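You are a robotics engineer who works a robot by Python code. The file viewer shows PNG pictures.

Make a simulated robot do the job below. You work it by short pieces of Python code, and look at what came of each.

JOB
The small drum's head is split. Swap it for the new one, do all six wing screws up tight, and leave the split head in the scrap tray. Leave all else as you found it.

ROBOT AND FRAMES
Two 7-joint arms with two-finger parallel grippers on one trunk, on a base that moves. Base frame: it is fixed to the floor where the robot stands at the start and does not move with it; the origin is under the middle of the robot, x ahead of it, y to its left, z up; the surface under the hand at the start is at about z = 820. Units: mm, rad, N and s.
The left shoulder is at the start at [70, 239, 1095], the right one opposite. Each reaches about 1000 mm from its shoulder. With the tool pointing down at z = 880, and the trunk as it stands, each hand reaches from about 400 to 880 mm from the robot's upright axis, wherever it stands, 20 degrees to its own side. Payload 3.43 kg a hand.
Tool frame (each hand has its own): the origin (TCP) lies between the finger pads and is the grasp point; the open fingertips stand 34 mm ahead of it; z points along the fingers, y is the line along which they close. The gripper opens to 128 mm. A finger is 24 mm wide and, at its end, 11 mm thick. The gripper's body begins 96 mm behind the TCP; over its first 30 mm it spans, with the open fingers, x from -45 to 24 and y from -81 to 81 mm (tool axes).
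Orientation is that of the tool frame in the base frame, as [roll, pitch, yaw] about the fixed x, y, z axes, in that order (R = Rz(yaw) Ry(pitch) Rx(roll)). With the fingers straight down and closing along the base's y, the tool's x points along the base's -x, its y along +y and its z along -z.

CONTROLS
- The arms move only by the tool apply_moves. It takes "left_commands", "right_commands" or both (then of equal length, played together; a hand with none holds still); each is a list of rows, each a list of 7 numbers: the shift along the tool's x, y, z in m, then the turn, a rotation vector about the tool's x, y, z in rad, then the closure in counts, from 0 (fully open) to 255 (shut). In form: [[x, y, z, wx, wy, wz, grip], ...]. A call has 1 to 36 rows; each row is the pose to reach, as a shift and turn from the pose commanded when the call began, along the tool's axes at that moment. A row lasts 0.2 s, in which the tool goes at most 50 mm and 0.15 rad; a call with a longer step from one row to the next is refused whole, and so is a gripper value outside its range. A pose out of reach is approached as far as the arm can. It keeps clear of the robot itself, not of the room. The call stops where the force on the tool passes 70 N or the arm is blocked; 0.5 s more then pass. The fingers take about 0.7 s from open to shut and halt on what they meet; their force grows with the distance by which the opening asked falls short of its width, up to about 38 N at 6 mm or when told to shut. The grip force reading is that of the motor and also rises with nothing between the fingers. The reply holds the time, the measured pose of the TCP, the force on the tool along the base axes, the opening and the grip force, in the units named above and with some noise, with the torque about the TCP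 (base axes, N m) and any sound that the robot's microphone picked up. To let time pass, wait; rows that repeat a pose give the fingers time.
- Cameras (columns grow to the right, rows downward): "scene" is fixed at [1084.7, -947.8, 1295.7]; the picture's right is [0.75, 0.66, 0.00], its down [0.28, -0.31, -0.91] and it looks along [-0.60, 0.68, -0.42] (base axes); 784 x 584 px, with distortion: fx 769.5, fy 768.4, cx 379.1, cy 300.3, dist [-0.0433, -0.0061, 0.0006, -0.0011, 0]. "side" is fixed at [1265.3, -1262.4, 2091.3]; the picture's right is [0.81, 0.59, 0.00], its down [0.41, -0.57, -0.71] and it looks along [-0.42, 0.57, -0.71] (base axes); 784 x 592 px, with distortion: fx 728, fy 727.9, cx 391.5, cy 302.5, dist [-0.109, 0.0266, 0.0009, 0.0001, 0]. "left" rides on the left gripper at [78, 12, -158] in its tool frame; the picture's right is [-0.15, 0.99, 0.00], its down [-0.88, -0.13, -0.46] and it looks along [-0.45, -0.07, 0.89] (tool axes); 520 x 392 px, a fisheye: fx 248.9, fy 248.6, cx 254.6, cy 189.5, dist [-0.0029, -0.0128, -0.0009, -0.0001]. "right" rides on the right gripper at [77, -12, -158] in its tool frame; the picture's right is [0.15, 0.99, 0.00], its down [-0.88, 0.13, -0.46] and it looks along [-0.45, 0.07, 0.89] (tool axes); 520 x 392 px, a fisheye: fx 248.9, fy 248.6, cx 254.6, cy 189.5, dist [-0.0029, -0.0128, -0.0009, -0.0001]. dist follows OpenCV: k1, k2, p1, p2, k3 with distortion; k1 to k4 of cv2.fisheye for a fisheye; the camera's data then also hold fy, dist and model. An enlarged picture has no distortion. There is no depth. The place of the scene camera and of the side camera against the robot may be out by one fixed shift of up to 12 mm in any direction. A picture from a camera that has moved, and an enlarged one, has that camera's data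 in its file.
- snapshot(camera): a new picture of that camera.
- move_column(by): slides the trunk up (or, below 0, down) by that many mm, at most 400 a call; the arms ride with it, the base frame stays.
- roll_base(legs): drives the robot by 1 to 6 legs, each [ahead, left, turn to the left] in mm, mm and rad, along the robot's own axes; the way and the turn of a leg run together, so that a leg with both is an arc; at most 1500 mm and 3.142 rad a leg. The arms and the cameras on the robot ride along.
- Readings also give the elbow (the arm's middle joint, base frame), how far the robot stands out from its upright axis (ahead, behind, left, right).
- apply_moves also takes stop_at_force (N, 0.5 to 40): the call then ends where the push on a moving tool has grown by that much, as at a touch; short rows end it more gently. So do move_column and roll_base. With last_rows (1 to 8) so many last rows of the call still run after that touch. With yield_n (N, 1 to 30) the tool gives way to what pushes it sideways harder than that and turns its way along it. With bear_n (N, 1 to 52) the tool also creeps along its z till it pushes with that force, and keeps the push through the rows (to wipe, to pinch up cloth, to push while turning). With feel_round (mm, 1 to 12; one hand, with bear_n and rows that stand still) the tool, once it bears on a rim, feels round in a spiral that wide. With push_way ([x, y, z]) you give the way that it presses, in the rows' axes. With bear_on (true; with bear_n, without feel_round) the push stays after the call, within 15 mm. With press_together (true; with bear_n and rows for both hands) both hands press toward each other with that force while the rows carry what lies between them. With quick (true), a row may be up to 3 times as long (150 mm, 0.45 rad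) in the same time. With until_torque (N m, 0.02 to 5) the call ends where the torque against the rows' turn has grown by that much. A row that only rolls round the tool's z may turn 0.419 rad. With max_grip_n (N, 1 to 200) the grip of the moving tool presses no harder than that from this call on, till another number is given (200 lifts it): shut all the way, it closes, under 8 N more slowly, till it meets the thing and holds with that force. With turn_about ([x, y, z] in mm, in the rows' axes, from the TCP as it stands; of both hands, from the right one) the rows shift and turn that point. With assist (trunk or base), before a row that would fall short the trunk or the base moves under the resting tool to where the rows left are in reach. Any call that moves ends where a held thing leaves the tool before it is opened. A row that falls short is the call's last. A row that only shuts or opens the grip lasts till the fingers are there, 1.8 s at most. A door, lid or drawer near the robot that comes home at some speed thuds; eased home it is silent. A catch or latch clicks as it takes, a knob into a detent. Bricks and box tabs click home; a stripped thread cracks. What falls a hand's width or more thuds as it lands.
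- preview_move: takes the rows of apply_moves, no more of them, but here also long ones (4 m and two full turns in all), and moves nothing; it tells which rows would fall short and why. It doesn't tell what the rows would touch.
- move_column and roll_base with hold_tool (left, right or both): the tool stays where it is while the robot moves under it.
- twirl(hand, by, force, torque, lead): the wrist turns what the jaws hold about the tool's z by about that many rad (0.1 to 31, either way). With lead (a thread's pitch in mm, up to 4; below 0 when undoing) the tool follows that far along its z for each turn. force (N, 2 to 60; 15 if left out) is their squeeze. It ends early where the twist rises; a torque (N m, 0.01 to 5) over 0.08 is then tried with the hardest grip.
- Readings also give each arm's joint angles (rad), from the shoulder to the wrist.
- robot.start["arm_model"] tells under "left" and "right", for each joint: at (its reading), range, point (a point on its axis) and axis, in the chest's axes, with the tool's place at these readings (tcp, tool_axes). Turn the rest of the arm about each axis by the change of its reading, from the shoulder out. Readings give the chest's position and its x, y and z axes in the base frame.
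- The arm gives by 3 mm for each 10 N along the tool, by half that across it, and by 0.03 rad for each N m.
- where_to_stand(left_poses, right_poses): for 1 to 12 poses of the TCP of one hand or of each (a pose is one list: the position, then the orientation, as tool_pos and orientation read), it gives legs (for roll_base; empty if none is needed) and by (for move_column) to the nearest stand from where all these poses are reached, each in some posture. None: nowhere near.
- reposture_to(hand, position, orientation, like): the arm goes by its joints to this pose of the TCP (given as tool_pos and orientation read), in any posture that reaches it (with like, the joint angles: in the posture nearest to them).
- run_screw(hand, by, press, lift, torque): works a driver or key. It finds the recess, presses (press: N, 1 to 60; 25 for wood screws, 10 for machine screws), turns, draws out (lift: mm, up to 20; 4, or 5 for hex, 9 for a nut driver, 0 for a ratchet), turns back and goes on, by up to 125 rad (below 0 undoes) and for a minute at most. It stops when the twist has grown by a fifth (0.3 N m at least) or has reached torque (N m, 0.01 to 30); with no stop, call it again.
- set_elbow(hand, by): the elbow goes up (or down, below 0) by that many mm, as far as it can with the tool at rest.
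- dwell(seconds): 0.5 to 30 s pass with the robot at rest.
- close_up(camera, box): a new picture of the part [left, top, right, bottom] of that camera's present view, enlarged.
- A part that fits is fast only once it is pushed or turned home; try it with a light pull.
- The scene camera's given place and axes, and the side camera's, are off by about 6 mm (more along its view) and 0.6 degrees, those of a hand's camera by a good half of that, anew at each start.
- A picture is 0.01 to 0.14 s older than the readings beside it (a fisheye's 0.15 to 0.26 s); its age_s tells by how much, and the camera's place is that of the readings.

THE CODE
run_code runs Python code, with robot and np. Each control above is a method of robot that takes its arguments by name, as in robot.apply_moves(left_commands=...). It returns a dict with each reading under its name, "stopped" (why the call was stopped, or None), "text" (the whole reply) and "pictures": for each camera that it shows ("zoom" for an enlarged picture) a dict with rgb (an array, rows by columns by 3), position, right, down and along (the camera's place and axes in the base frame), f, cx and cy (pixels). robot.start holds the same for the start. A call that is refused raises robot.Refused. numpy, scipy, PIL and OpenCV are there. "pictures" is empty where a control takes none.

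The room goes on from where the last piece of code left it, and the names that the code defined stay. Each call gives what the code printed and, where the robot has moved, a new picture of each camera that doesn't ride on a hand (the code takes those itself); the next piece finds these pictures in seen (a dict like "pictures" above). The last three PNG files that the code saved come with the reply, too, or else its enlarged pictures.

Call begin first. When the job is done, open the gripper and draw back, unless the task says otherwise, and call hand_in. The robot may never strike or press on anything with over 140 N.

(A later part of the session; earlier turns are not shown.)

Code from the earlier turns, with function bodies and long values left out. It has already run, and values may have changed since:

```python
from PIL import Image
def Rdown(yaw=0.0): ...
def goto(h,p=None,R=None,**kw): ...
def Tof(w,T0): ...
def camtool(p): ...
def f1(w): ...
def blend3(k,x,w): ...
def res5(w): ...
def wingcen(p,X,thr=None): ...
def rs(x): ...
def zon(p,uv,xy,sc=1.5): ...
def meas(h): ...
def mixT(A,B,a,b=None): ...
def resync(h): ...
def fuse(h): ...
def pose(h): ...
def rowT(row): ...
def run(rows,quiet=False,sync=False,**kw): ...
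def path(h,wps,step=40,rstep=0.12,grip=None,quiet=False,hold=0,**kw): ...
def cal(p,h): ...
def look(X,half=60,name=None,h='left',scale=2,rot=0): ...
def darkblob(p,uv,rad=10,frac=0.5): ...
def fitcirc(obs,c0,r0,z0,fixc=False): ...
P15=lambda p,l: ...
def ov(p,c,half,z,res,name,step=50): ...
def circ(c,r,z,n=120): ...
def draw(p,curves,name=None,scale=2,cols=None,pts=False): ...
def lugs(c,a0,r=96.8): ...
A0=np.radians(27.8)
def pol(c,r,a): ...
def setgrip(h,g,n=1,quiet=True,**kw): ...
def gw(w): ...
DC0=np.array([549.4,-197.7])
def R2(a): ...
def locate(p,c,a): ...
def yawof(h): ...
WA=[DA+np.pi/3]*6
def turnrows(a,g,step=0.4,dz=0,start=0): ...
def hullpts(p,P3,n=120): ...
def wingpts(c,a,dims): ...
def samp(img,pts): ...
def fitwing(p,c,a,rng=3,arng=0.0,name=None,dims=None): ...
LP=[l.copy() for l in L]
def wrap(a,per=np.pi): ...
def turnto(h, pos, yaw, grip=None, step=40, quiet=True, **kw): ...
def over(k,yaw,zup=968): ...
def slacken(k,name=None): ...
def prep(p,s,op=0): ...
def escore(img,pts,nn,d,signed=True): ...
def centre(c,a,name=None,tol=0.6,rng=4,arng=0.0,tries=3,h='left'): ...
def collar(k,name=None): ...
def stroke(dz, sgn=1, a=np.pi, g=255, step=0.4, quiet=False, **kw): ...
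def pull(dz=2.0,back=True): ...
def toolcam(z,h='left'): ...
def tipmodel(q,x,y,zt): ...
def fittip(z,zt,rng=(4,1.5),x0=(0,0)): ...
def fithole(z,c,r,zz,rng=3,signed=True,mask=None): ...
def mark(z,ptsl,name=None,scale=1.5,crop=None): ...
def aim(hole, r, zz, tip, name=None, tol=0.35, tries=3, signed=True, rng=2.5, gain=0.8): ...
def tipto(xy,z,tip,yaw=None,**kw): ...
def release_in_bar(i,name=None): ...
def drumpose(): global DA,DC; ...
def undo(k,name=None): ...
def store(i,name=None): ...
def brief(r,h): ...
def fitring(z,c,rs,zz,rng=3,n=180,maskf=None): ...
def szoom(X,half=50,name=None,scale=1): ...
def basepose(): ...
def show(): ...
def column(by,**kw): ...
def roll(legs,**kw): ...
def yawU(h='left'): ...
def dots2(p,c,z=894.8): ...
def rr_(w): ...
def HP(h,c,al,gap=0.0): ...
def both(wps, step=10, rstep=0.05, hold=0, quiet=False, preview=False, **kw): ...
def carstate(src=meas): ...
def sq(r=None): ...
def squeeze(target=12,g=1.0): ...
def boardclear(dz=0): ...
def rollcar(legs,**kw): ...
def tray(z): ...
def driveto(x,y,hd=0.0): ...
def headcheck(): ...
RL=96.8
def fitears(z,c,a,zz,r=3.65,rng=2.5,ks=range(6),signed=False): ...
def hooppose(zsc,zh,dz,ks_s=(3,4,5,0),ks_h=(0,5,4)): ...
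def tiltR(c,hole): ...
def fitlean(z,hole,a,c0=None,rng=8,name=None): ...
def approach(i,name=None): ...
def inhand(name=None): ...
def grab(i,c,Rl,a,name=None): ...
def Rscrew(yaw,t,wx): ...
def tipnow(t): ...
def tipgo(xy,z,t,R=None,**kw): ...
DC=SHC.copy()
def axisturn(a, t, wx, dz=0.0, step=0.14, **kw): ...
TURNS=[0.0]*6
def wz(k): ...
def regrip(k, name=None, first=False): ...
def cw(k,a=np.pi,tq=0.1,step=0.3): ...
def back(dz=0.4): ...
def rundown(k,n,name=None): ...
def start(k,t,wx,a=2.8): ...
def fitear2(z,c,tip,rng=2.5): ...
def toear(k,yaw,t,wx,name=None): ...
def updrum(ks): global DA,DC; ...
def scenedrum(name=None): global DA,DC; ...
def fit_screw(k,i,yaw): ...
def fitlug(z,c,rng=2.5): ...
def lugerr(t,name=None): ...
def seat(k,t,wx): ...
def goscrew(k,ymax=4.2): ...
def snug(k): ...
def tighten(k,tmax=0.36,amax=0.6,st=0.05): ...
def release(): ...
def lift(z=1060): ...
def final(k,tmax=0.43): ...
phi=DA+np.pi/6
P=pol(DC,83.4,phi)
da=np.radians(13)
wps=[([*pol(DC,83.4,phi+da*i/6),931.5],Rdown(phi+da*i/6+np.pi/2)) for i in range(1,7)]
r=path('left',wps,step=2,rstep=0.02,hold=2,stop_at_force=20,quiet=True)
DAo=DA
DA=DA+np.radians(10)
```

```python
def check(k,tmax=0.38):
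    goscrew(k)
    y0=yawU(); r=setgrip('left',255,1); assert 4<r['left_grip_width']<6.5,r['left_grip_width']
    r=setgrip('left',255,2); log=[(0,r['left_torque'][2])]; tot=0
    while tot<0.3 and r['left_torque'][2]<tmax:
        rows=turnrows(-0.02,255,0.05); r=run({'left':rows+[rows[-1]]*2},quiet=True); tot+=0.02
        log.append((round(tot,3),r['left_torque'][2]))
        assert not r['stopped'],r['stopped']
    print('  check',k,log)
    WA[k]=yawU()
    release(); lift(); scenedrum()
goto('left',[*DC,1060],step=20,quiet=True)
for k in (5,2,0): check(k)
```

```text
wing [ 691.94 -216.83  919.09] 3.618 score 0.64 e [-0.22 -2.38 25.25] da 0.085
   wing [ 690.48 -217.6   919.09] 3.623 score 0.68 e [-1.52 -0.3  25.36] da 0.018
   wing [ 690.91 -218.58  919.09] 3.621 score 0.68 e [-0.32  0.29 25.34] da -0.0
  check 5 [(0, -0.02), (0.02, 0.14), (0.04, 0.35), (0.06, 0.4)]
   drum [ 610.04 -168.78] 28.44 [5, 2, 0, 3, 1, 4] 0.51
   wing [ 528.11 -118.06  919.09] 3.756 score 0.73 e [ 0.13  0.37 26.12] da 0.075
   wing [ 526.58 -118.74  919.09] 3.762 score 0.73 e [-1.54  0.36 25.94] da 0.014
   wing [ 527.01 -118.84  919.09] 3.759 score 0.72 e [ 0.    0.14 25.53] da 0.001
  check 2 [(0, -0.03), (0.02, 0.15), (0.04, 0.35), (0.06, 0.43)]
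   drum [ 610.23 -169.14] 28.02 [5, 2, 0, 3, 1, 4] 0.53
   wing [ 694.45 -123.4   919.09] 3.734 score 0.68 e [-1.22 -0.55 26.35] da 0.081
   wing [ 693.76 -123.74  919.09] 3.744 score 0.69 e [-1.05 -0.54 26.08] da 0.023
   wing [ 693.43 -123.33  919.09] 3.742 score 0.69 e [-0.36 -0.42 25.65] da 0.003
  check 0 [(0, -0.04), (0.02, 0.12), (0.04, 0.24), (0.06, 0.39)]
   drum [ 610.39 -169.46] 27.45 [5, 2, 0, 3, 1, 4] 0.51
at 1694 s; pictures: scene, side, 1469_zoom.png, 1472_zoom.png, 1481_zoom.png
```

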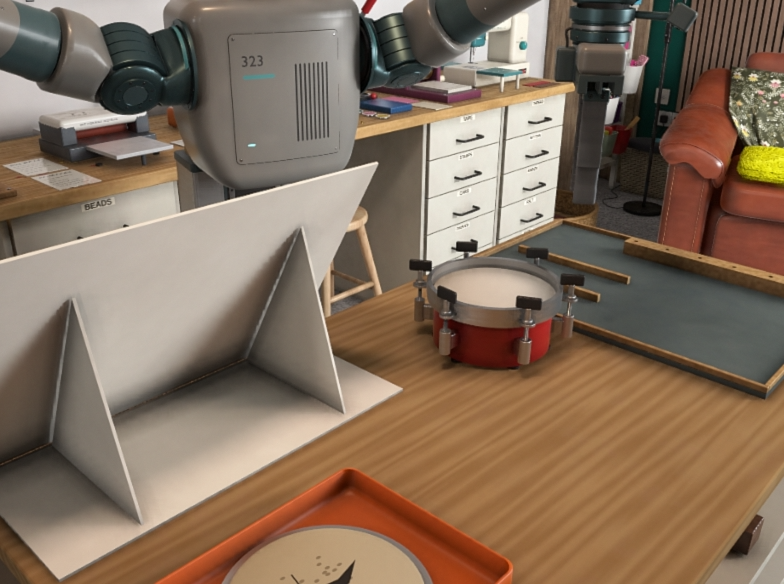

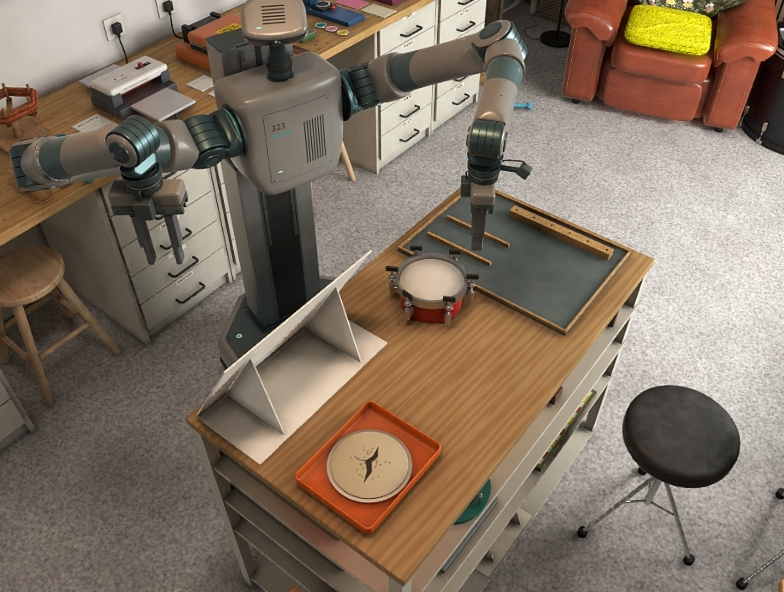

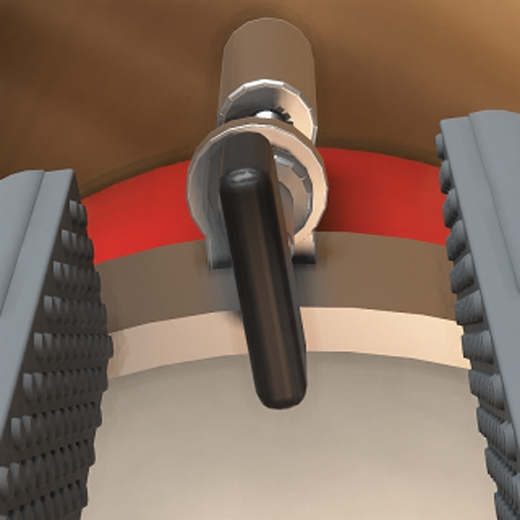

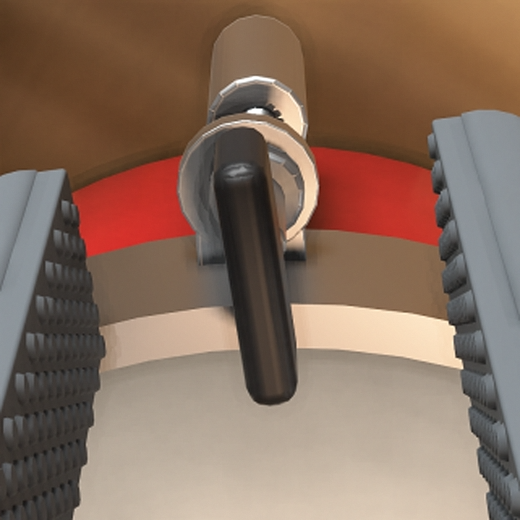

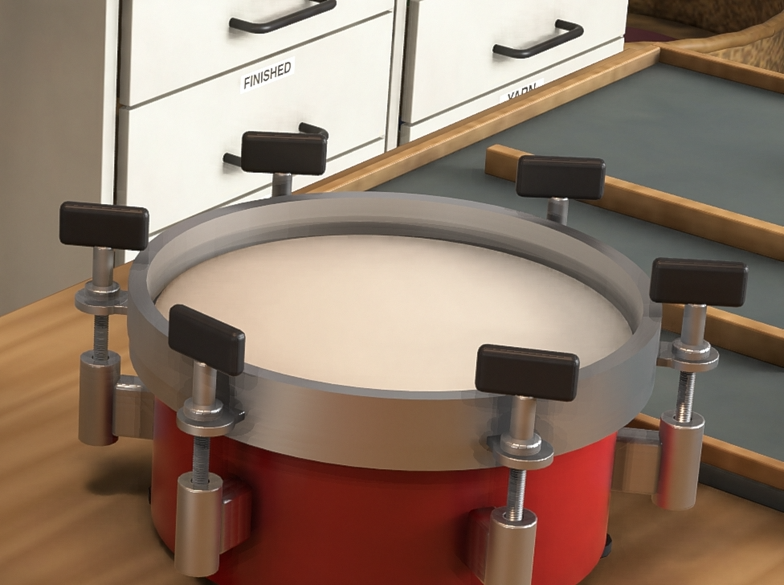

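```python
for k in (3,1): check(k)
phi=DA+np.pi/6; P=pol(DC,83.4,phi)
turnto('left',[*P,985],phi+np.pi/2,grip=gw(20))
r=goto('left',[*P,948],Rdown(phi+np.pi/2),step=8,stop_at_force=6,quiet=True,hold=1); print(r['stopped'],r['left_tool_pos'])
z=look([*P,906],45,'h1.png')
print(DC0,np.degrees(A0) if abs(A0)<7 else A0,DC,np.degrees(DA))
```

```text
wing [ 525.33 -213.91  919.09] 3.644 score 0.69 e [ 0.62  0.11 25.83] da 0.086
   wing [ 524.7  -213.82  919.09] 3.652 score 0.7 e [-0.21 -0.74 25.59] da 0.021
   wing [ 524.69 -213.24  919.09] 3.65 score 0.69 e [-0.02 -0.51 25.5 ] da 0.004
  check 3 [(0, -0.01), (0.02, 0.17), (0.04, 0.33), (0.06, 0.48)]
   drum [ 610.48 -169.71] 27.52 [5, 2, 0, 3, 1, 4] 0.52
   wing [613.52 -74.1  919.09] 3.745 score 0.63 e [-1.8   0.01 25.5 ] da 0.052
   wing [613.07 -74.23 919.09] 3.747 score 0.64 e [-0.64  0.12 25.71] da 0.007
   wing [613.51 -73.47 919.09] 3.748 score 0.64 e [ 0.25 -0.38 25.61] da 0.006
  check 1 [(0, -0.1), (0.02, 0.15), (0.04, 0.26), (0.06, 0.44)]
   drum [ 610.93 -169.91] 26.91 [5, 2, 0, 3, 1, 4] 0.48
None [654.5, -101.3, 946.7]
[ 549.4 -197.7] 27.8 [ 610.926 -169.906] 26.90746606100203
at 1724 s; pictures: scene, side, h1.png
```

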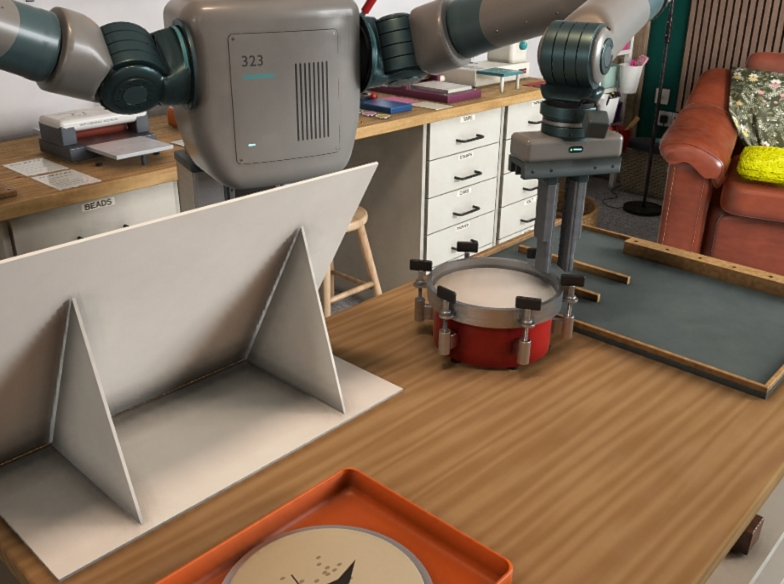

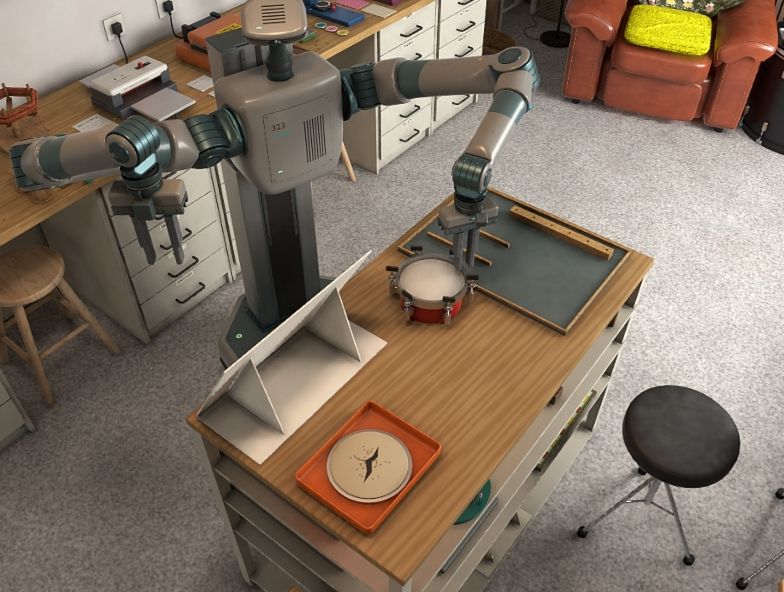

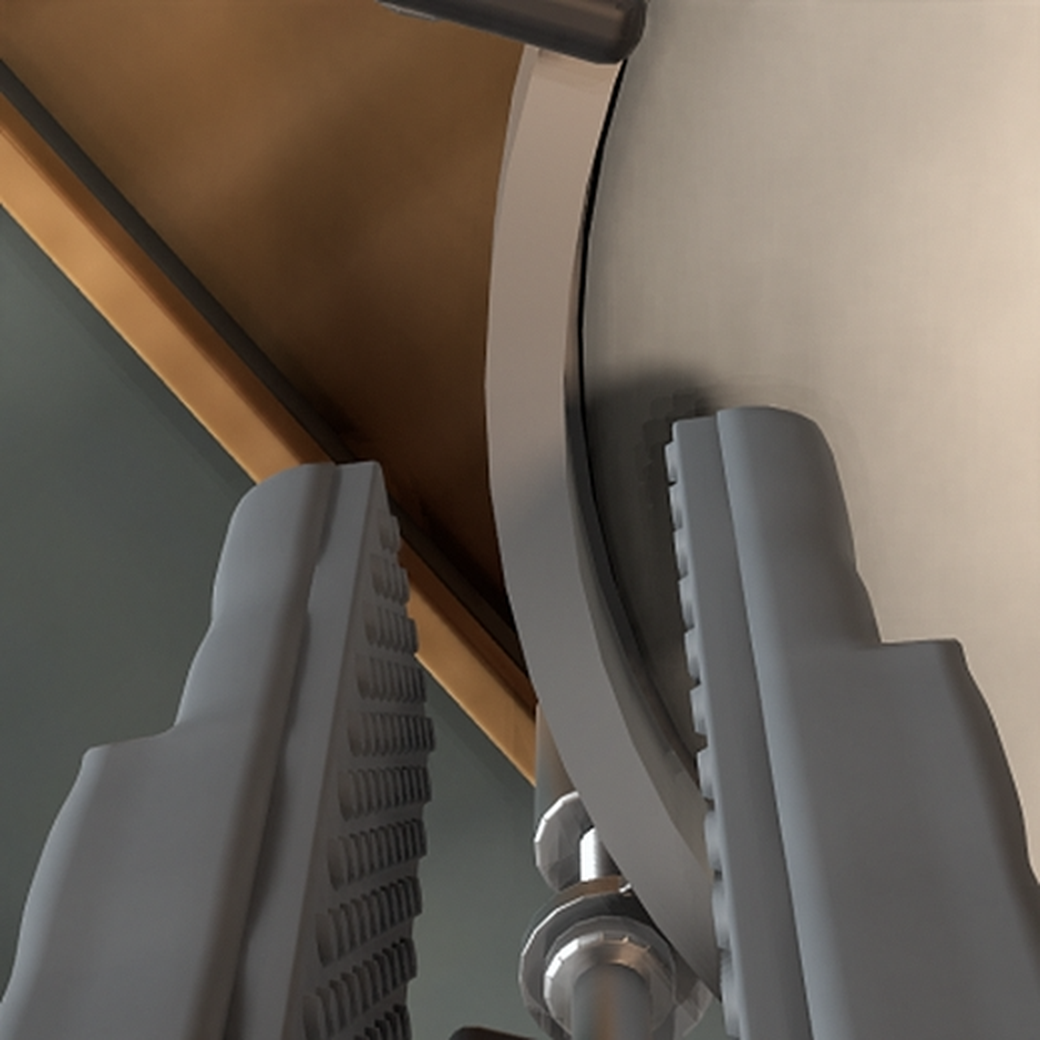

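```python
r=goto('left',[*P,931.5],Rdown(phi+np.pi/2),step=4,stop_at_force=6,quiet=True,hold=1); print(r['stopped'],r['left_tool_pos'])
assert not r['stopped']
r=setgrip('left',255,1); r=setgrip('left',255,2); print(r['left_grip_width'],r['left_mean force'],r['left_torque'])
phi1=np.radians(27.8+30); d=np.array(DC0)-DC; d/=np.linalg.norm(d)
P1=pol(np.array(DC0)+2.0*d,83.4,phi1)
r=goto('left',[*P1,931.5],Rdown(phi1+np.pi/2),step=3,hold=2,stop_at_force=20,quiet=True); print(r['stopped'],r['left_tool_pos'],r['left_grip_width'],r.get('left_mean force'),r['left_torque'])
assert not r['stopped']
setgrip('left',gw(20),1)
lift(1080)
DAo=DA; DA=np.radians(27.8); DC=np.array(DC0,float)
for k in range(6): WA[k]+=DA-DAo
scenedrum('dr.png')
```

```text
None [655.5, -100.6, 930.6]
4.1 [0.38, -0.03, 0.17] [-0.01, -0.04, 0.03]
None [594.1, -126.7, 931.2] 4.1 [3.36, 1.89, -0.34] [0.0, -0.04, 0.23]
   drum [ 550.72 -195.6 ] 28.22 [5, 2, 0, 3, 1, 4] 0.49
at 1736 s; pictures: scene, side, dr.png
```

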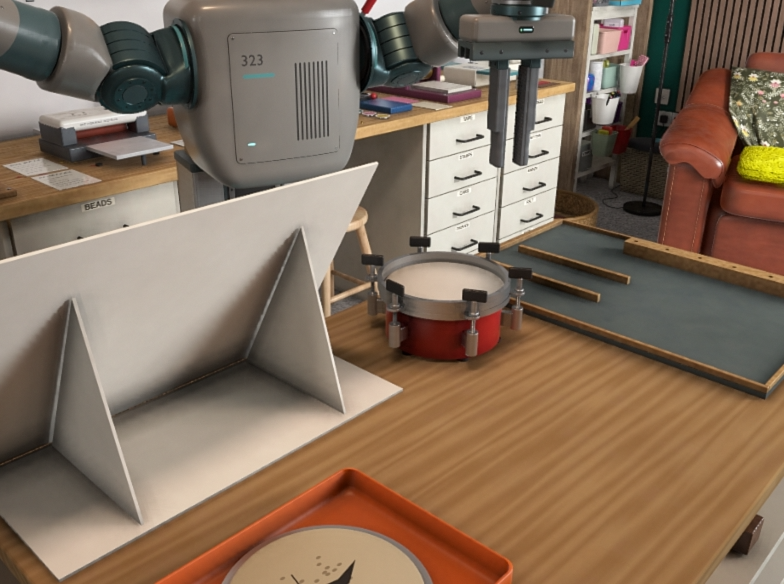

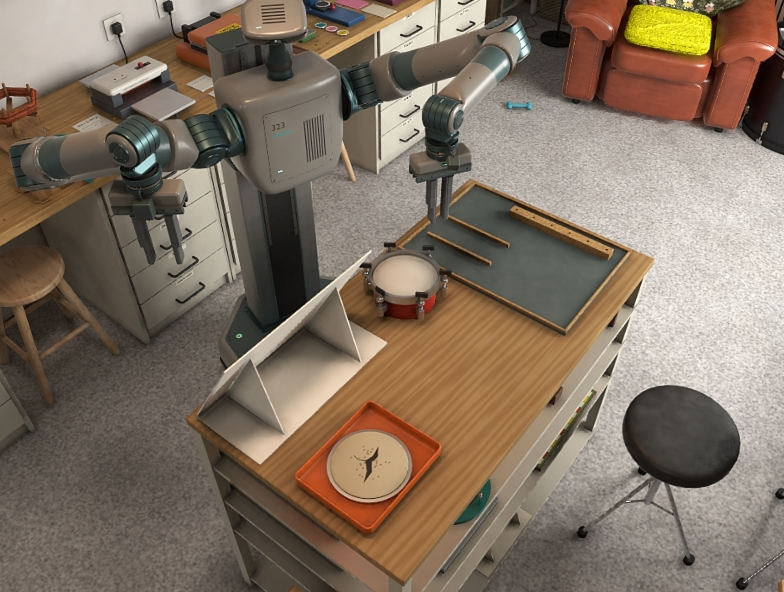

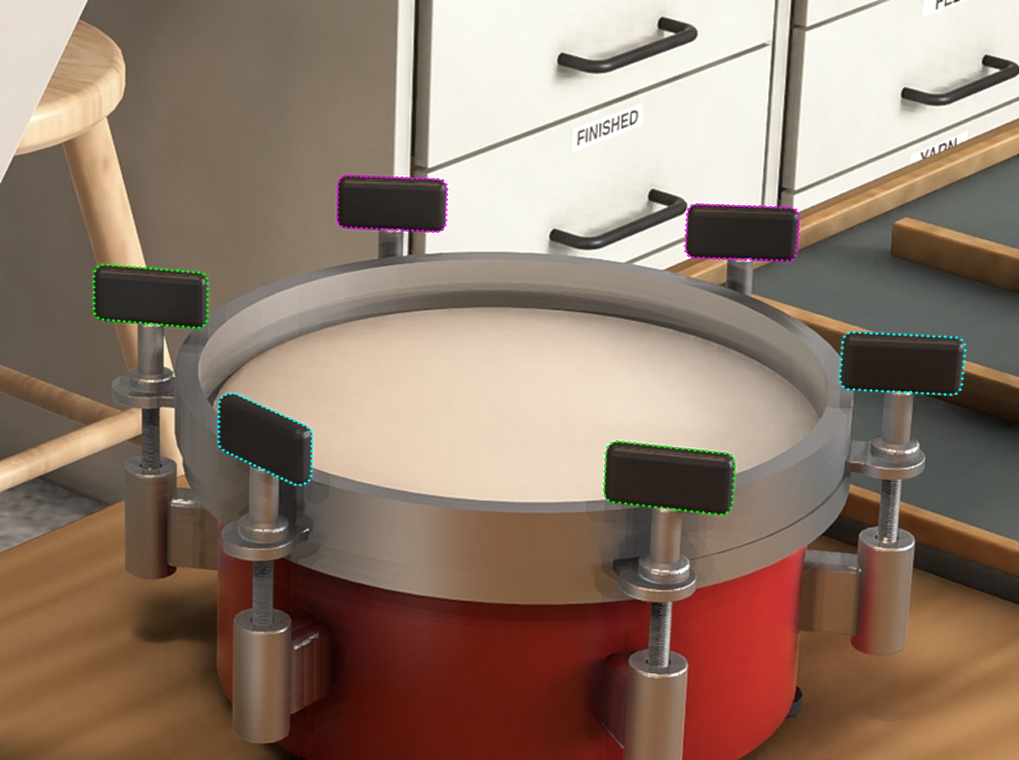

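```python
z=szoom([*DC,875],105,'f1.png',1.3)
z=look([*DC,895],120,'f2.png')
goto('left',[560,40,1160],step=25,quiet=True,grip=0)
a=robot.start['pictures']; 
s1=robot.snapshot(camera='scene')['pictures']['scene']['rgb']; s2=robot.snapshot(camera='side')['pictures']['side']['rgb']
top=np.hstack([a['scene']['rgb'],s1]); bot=np.hstack([a['side']['rgb'],s2])
Image.fromarray(np.vstack([top,bot])).save('cmp.png')
print(pose('left')[0])
```

```text
[ 559.903   40.028 1159.917]
at 1738 s; pictures: scene, side, f1.png, f2.png, cmp.png
```

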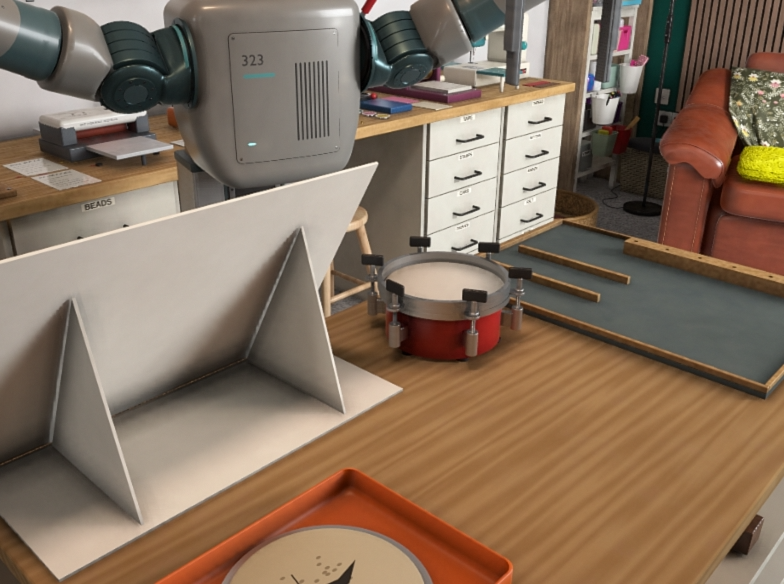

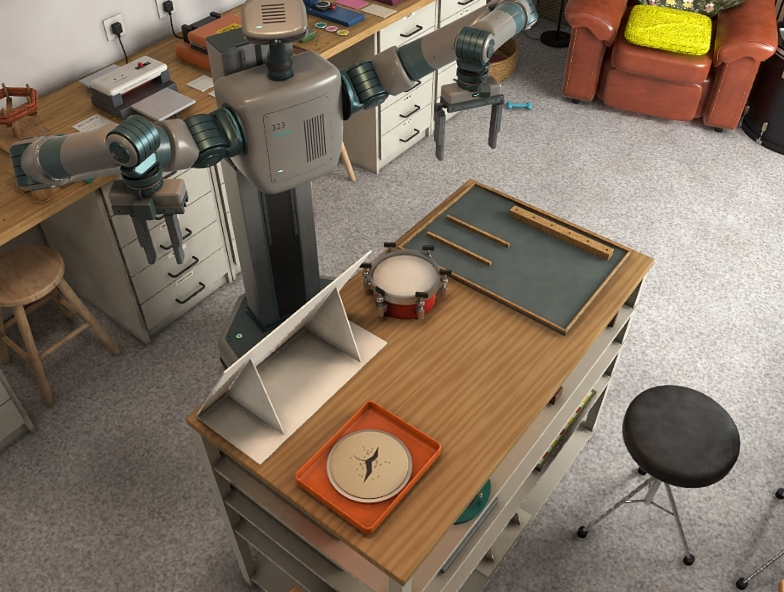

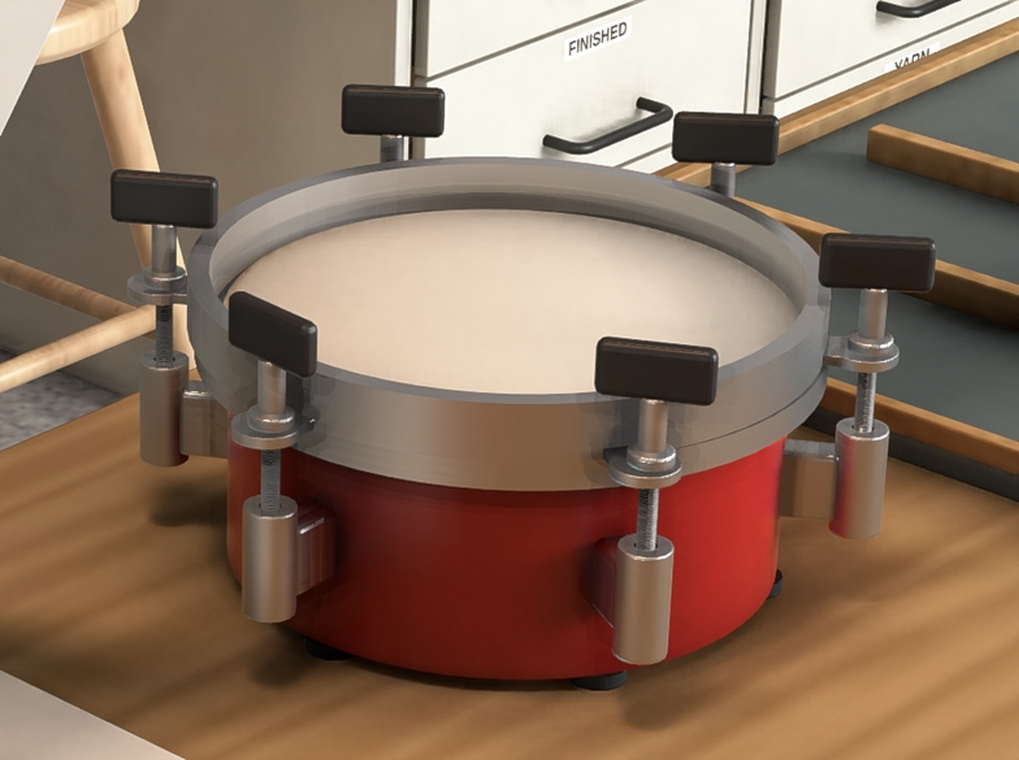

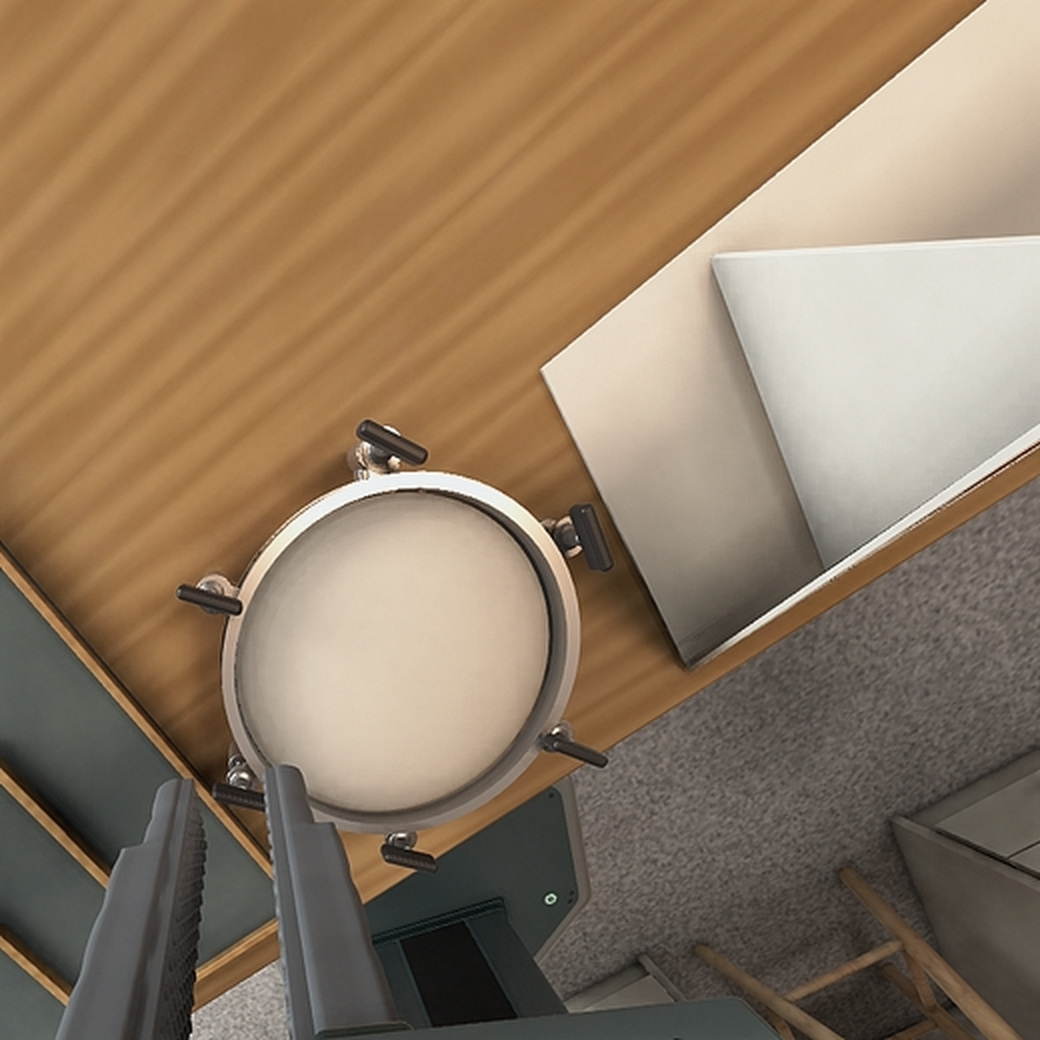

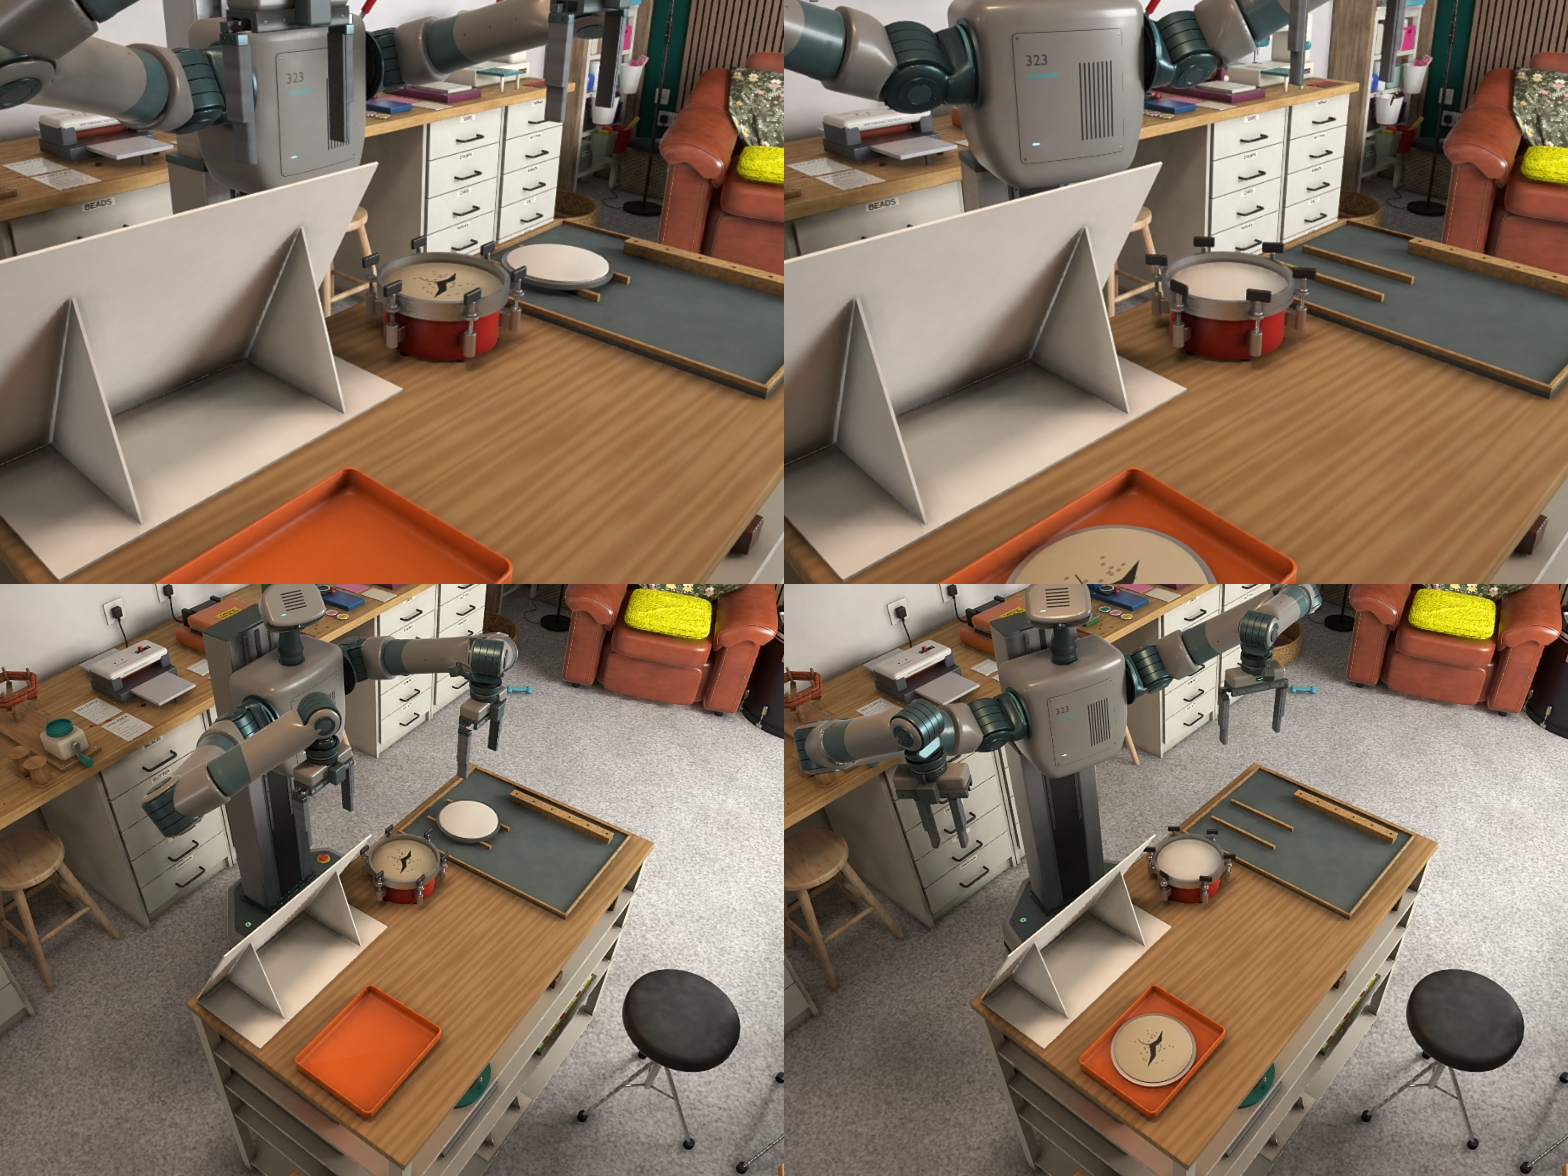

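```python
Ls=lugs(DC,DA,RL)
ims=[]
for k in (3,4,5,0):
    z=szoom([*Ls[k],890],28); ims.append(np.array(Image.fromarray(z['rgb']).resize((700,521),Image.LANCZOS)))
Image.fromarray(np.vstack([np.hstack(ims[:2]),np.hstack(ims[2:])])).save('ears.png')
r=robot.close_up(camera='side',box=[350,235,460,330]); Image.fromarray(r['pictures']['zoom']['rgb']).save('sd.png')
r=robot.close_up(camera='side',box=[280,390,460,540]); Image.fromarray(r['pictures']['zoom']['rgb']).save('tray.png')
```

```text
at 1738 s; pictures: ears.png, sd.png, tray.png
```

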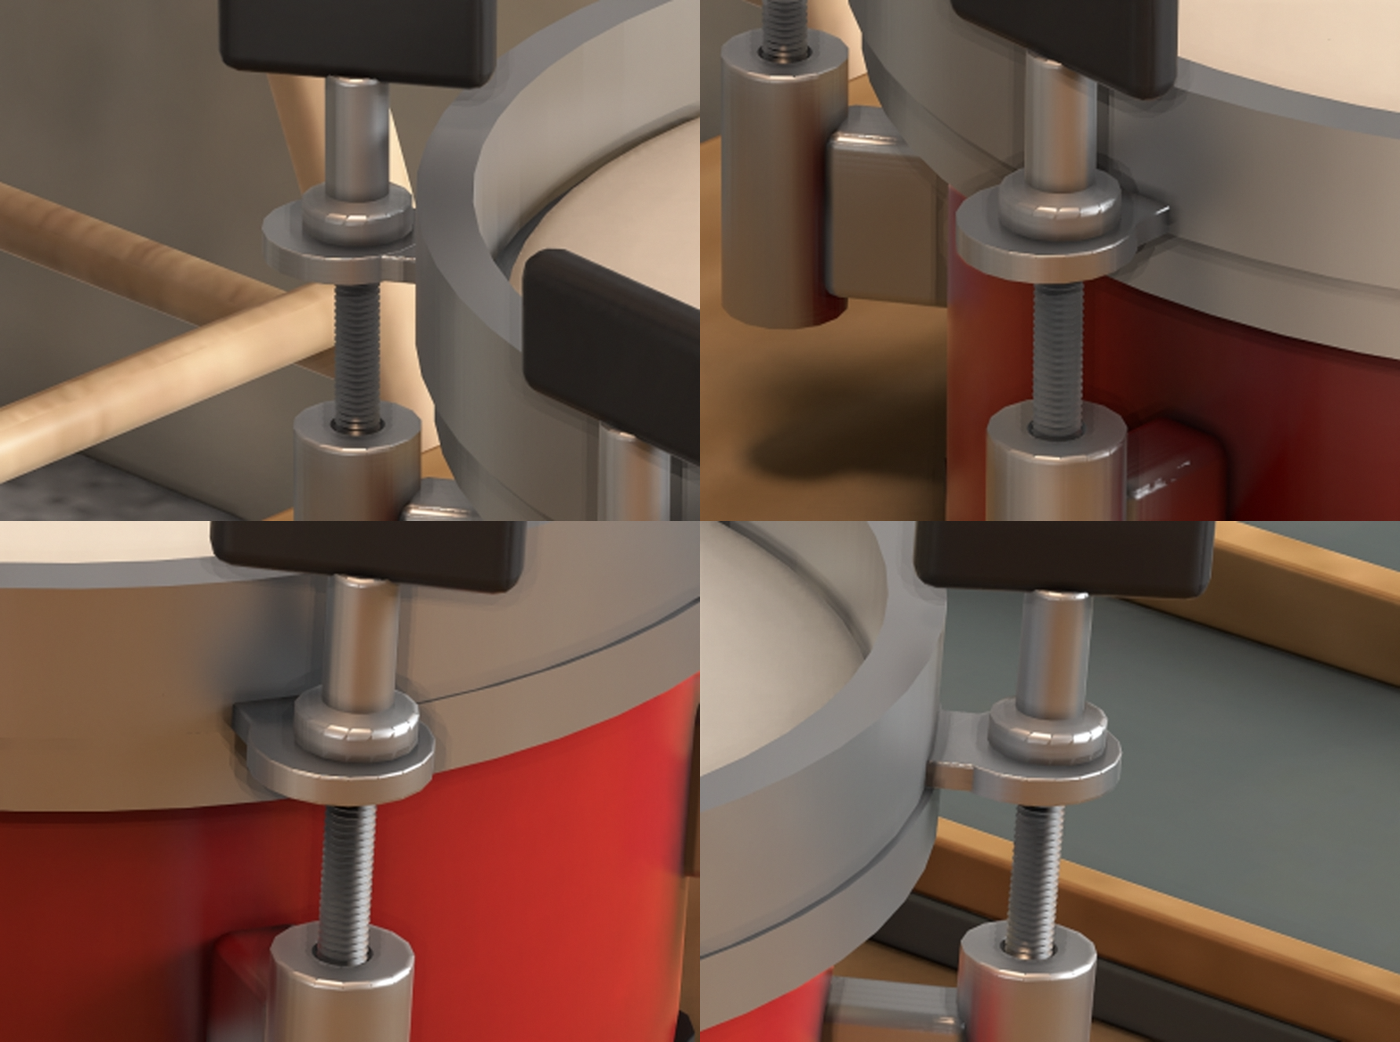

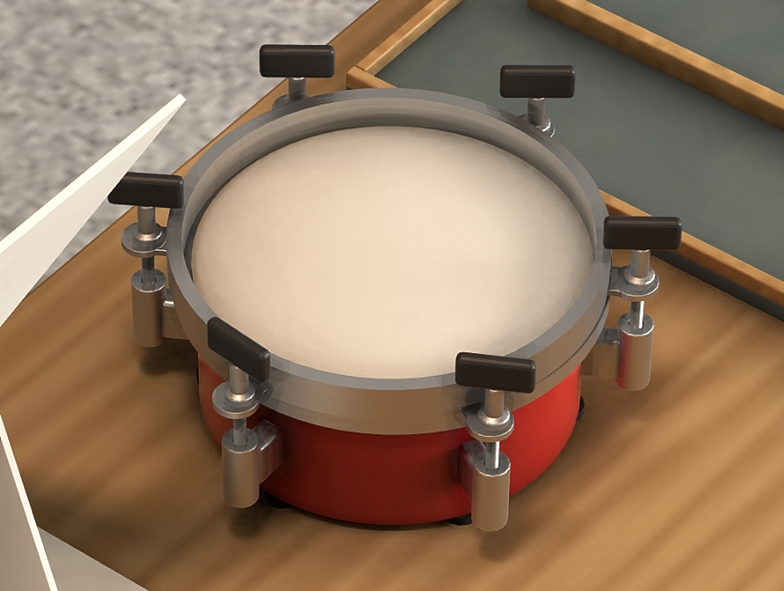

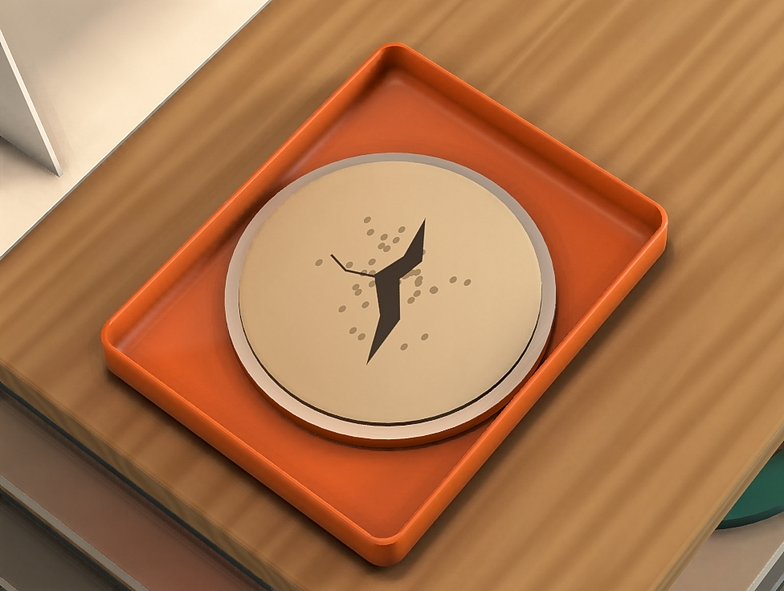

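```python
def ears(name='ears.png'):
    Ls=lugs(DC,DA,RL); ims=[]
    for k in (3,4,5,0):
        z=szoom([*Ls[k],890],28); ims.append(np.array(Image.fromarray(z['rgb']).resize((700,521),Image.LANCZOS)))
    Image.fromarray(np.vstack([np.hstack(ims[:2]),np.hstack(ims[2:])])).save(name)
phi=DA+np.pi/6; P=pol(DC+np.array([-1.0,-0.5]),83.4,phi)
turnto('left',[*P,1040],phi+np.pi/2,grip=gw(20),step=25)
goto('left',[*P,985],Rdown(phi+np.pi/2),step=15,quiet=True)
r=goto('left',[*P,948],Rdown(phi+np.pi/2),step=8,stop_at_force=6,quiet=True,hold=1); assert not r['stopped']
r=goto('left',[*P,931.5],Rdown(phi+np.pi/2),step=4,stop_at_force=6,quiet=True,hold=1); assert not r['stopped']
r=setgrip('left',255,1); r=setgrip('left',255,3); print(r['left_tool_pos'],r['left_grip_width'],r['left_mean force'],r['left_torque'])
ears()
```

```text
[593.6, -125.5, 931.0] 3.7 [-0.05, 0.79, 1.65] [-0.14, -0.14, -0.09]
at 1746 s; pictures: scene, side, ears.png
```

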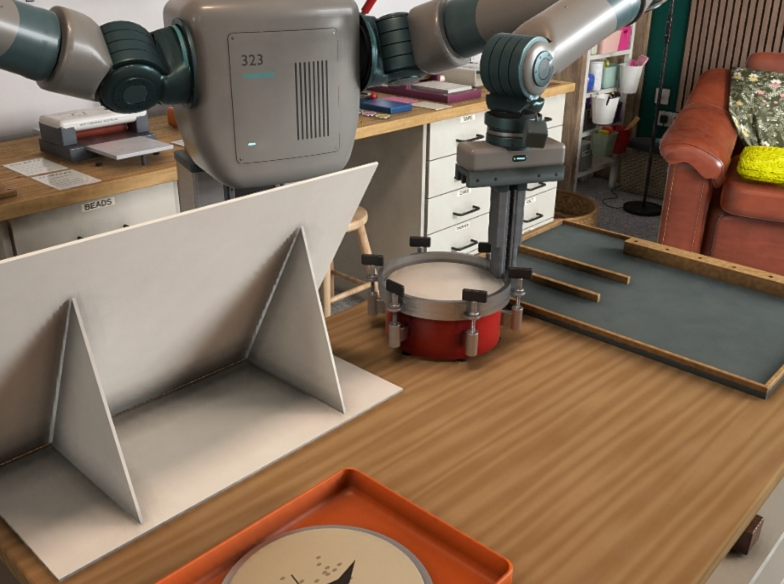

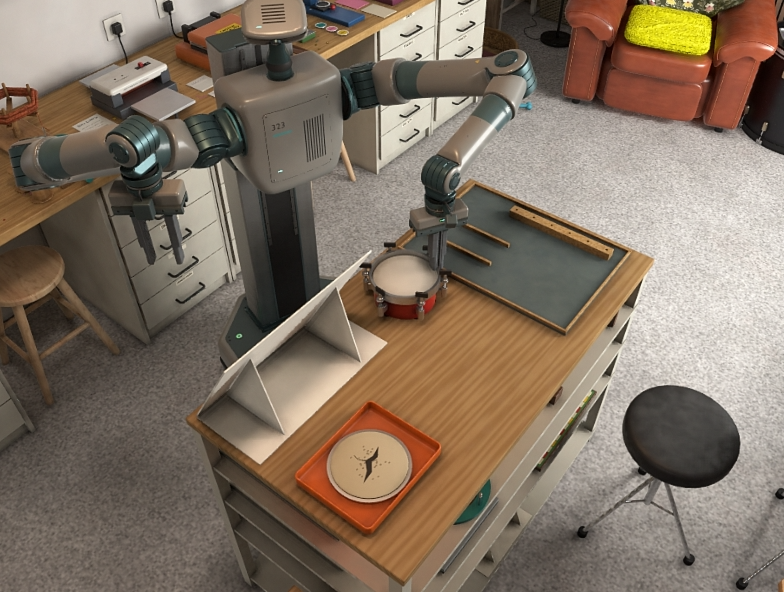

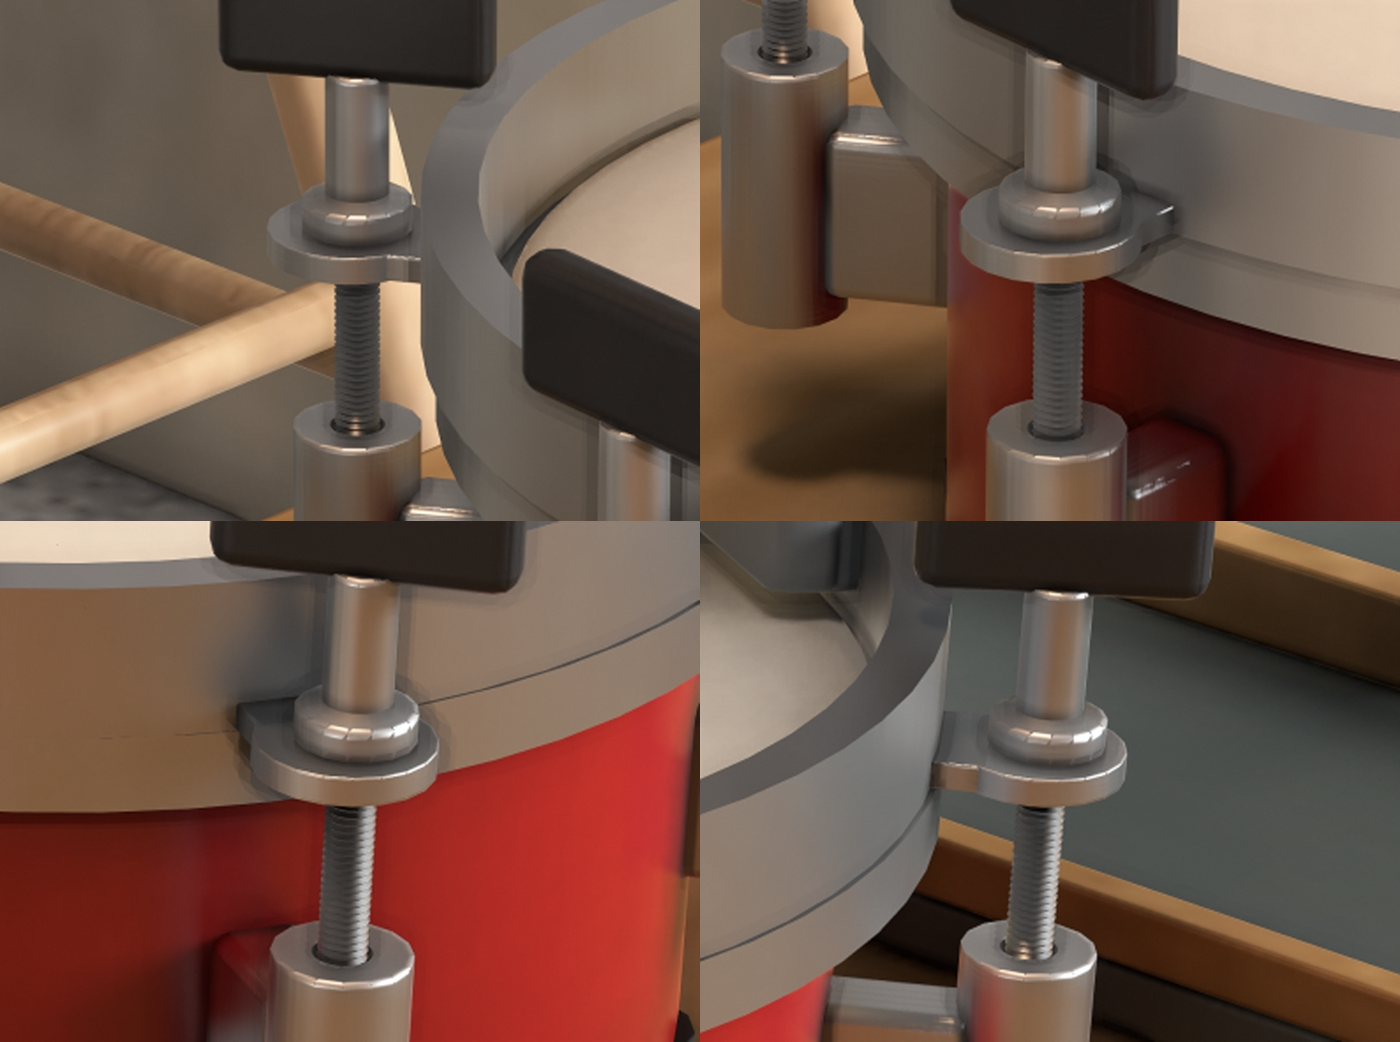

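```python
p,R=pose('left'); v=R.T@np.array([0.9,0.43,0])*0.95/1000
rows=[[*(v*f),0,0,0,255] for f in (0.33,0.66,1,1,1)]
r=run({'left':rows},quiet=True); print(r['left_tool_pos'],r['left_mean force'],r['left_torque'])
setgrip('left',gw(20),1)
ears()
```

```text
[594.9, -125.3, 930.9] [-0.64, -0.25, 0.67] [-0.04, -0.04, -0.03]
at 1748 s; pictures: scene, side, ears.png
```

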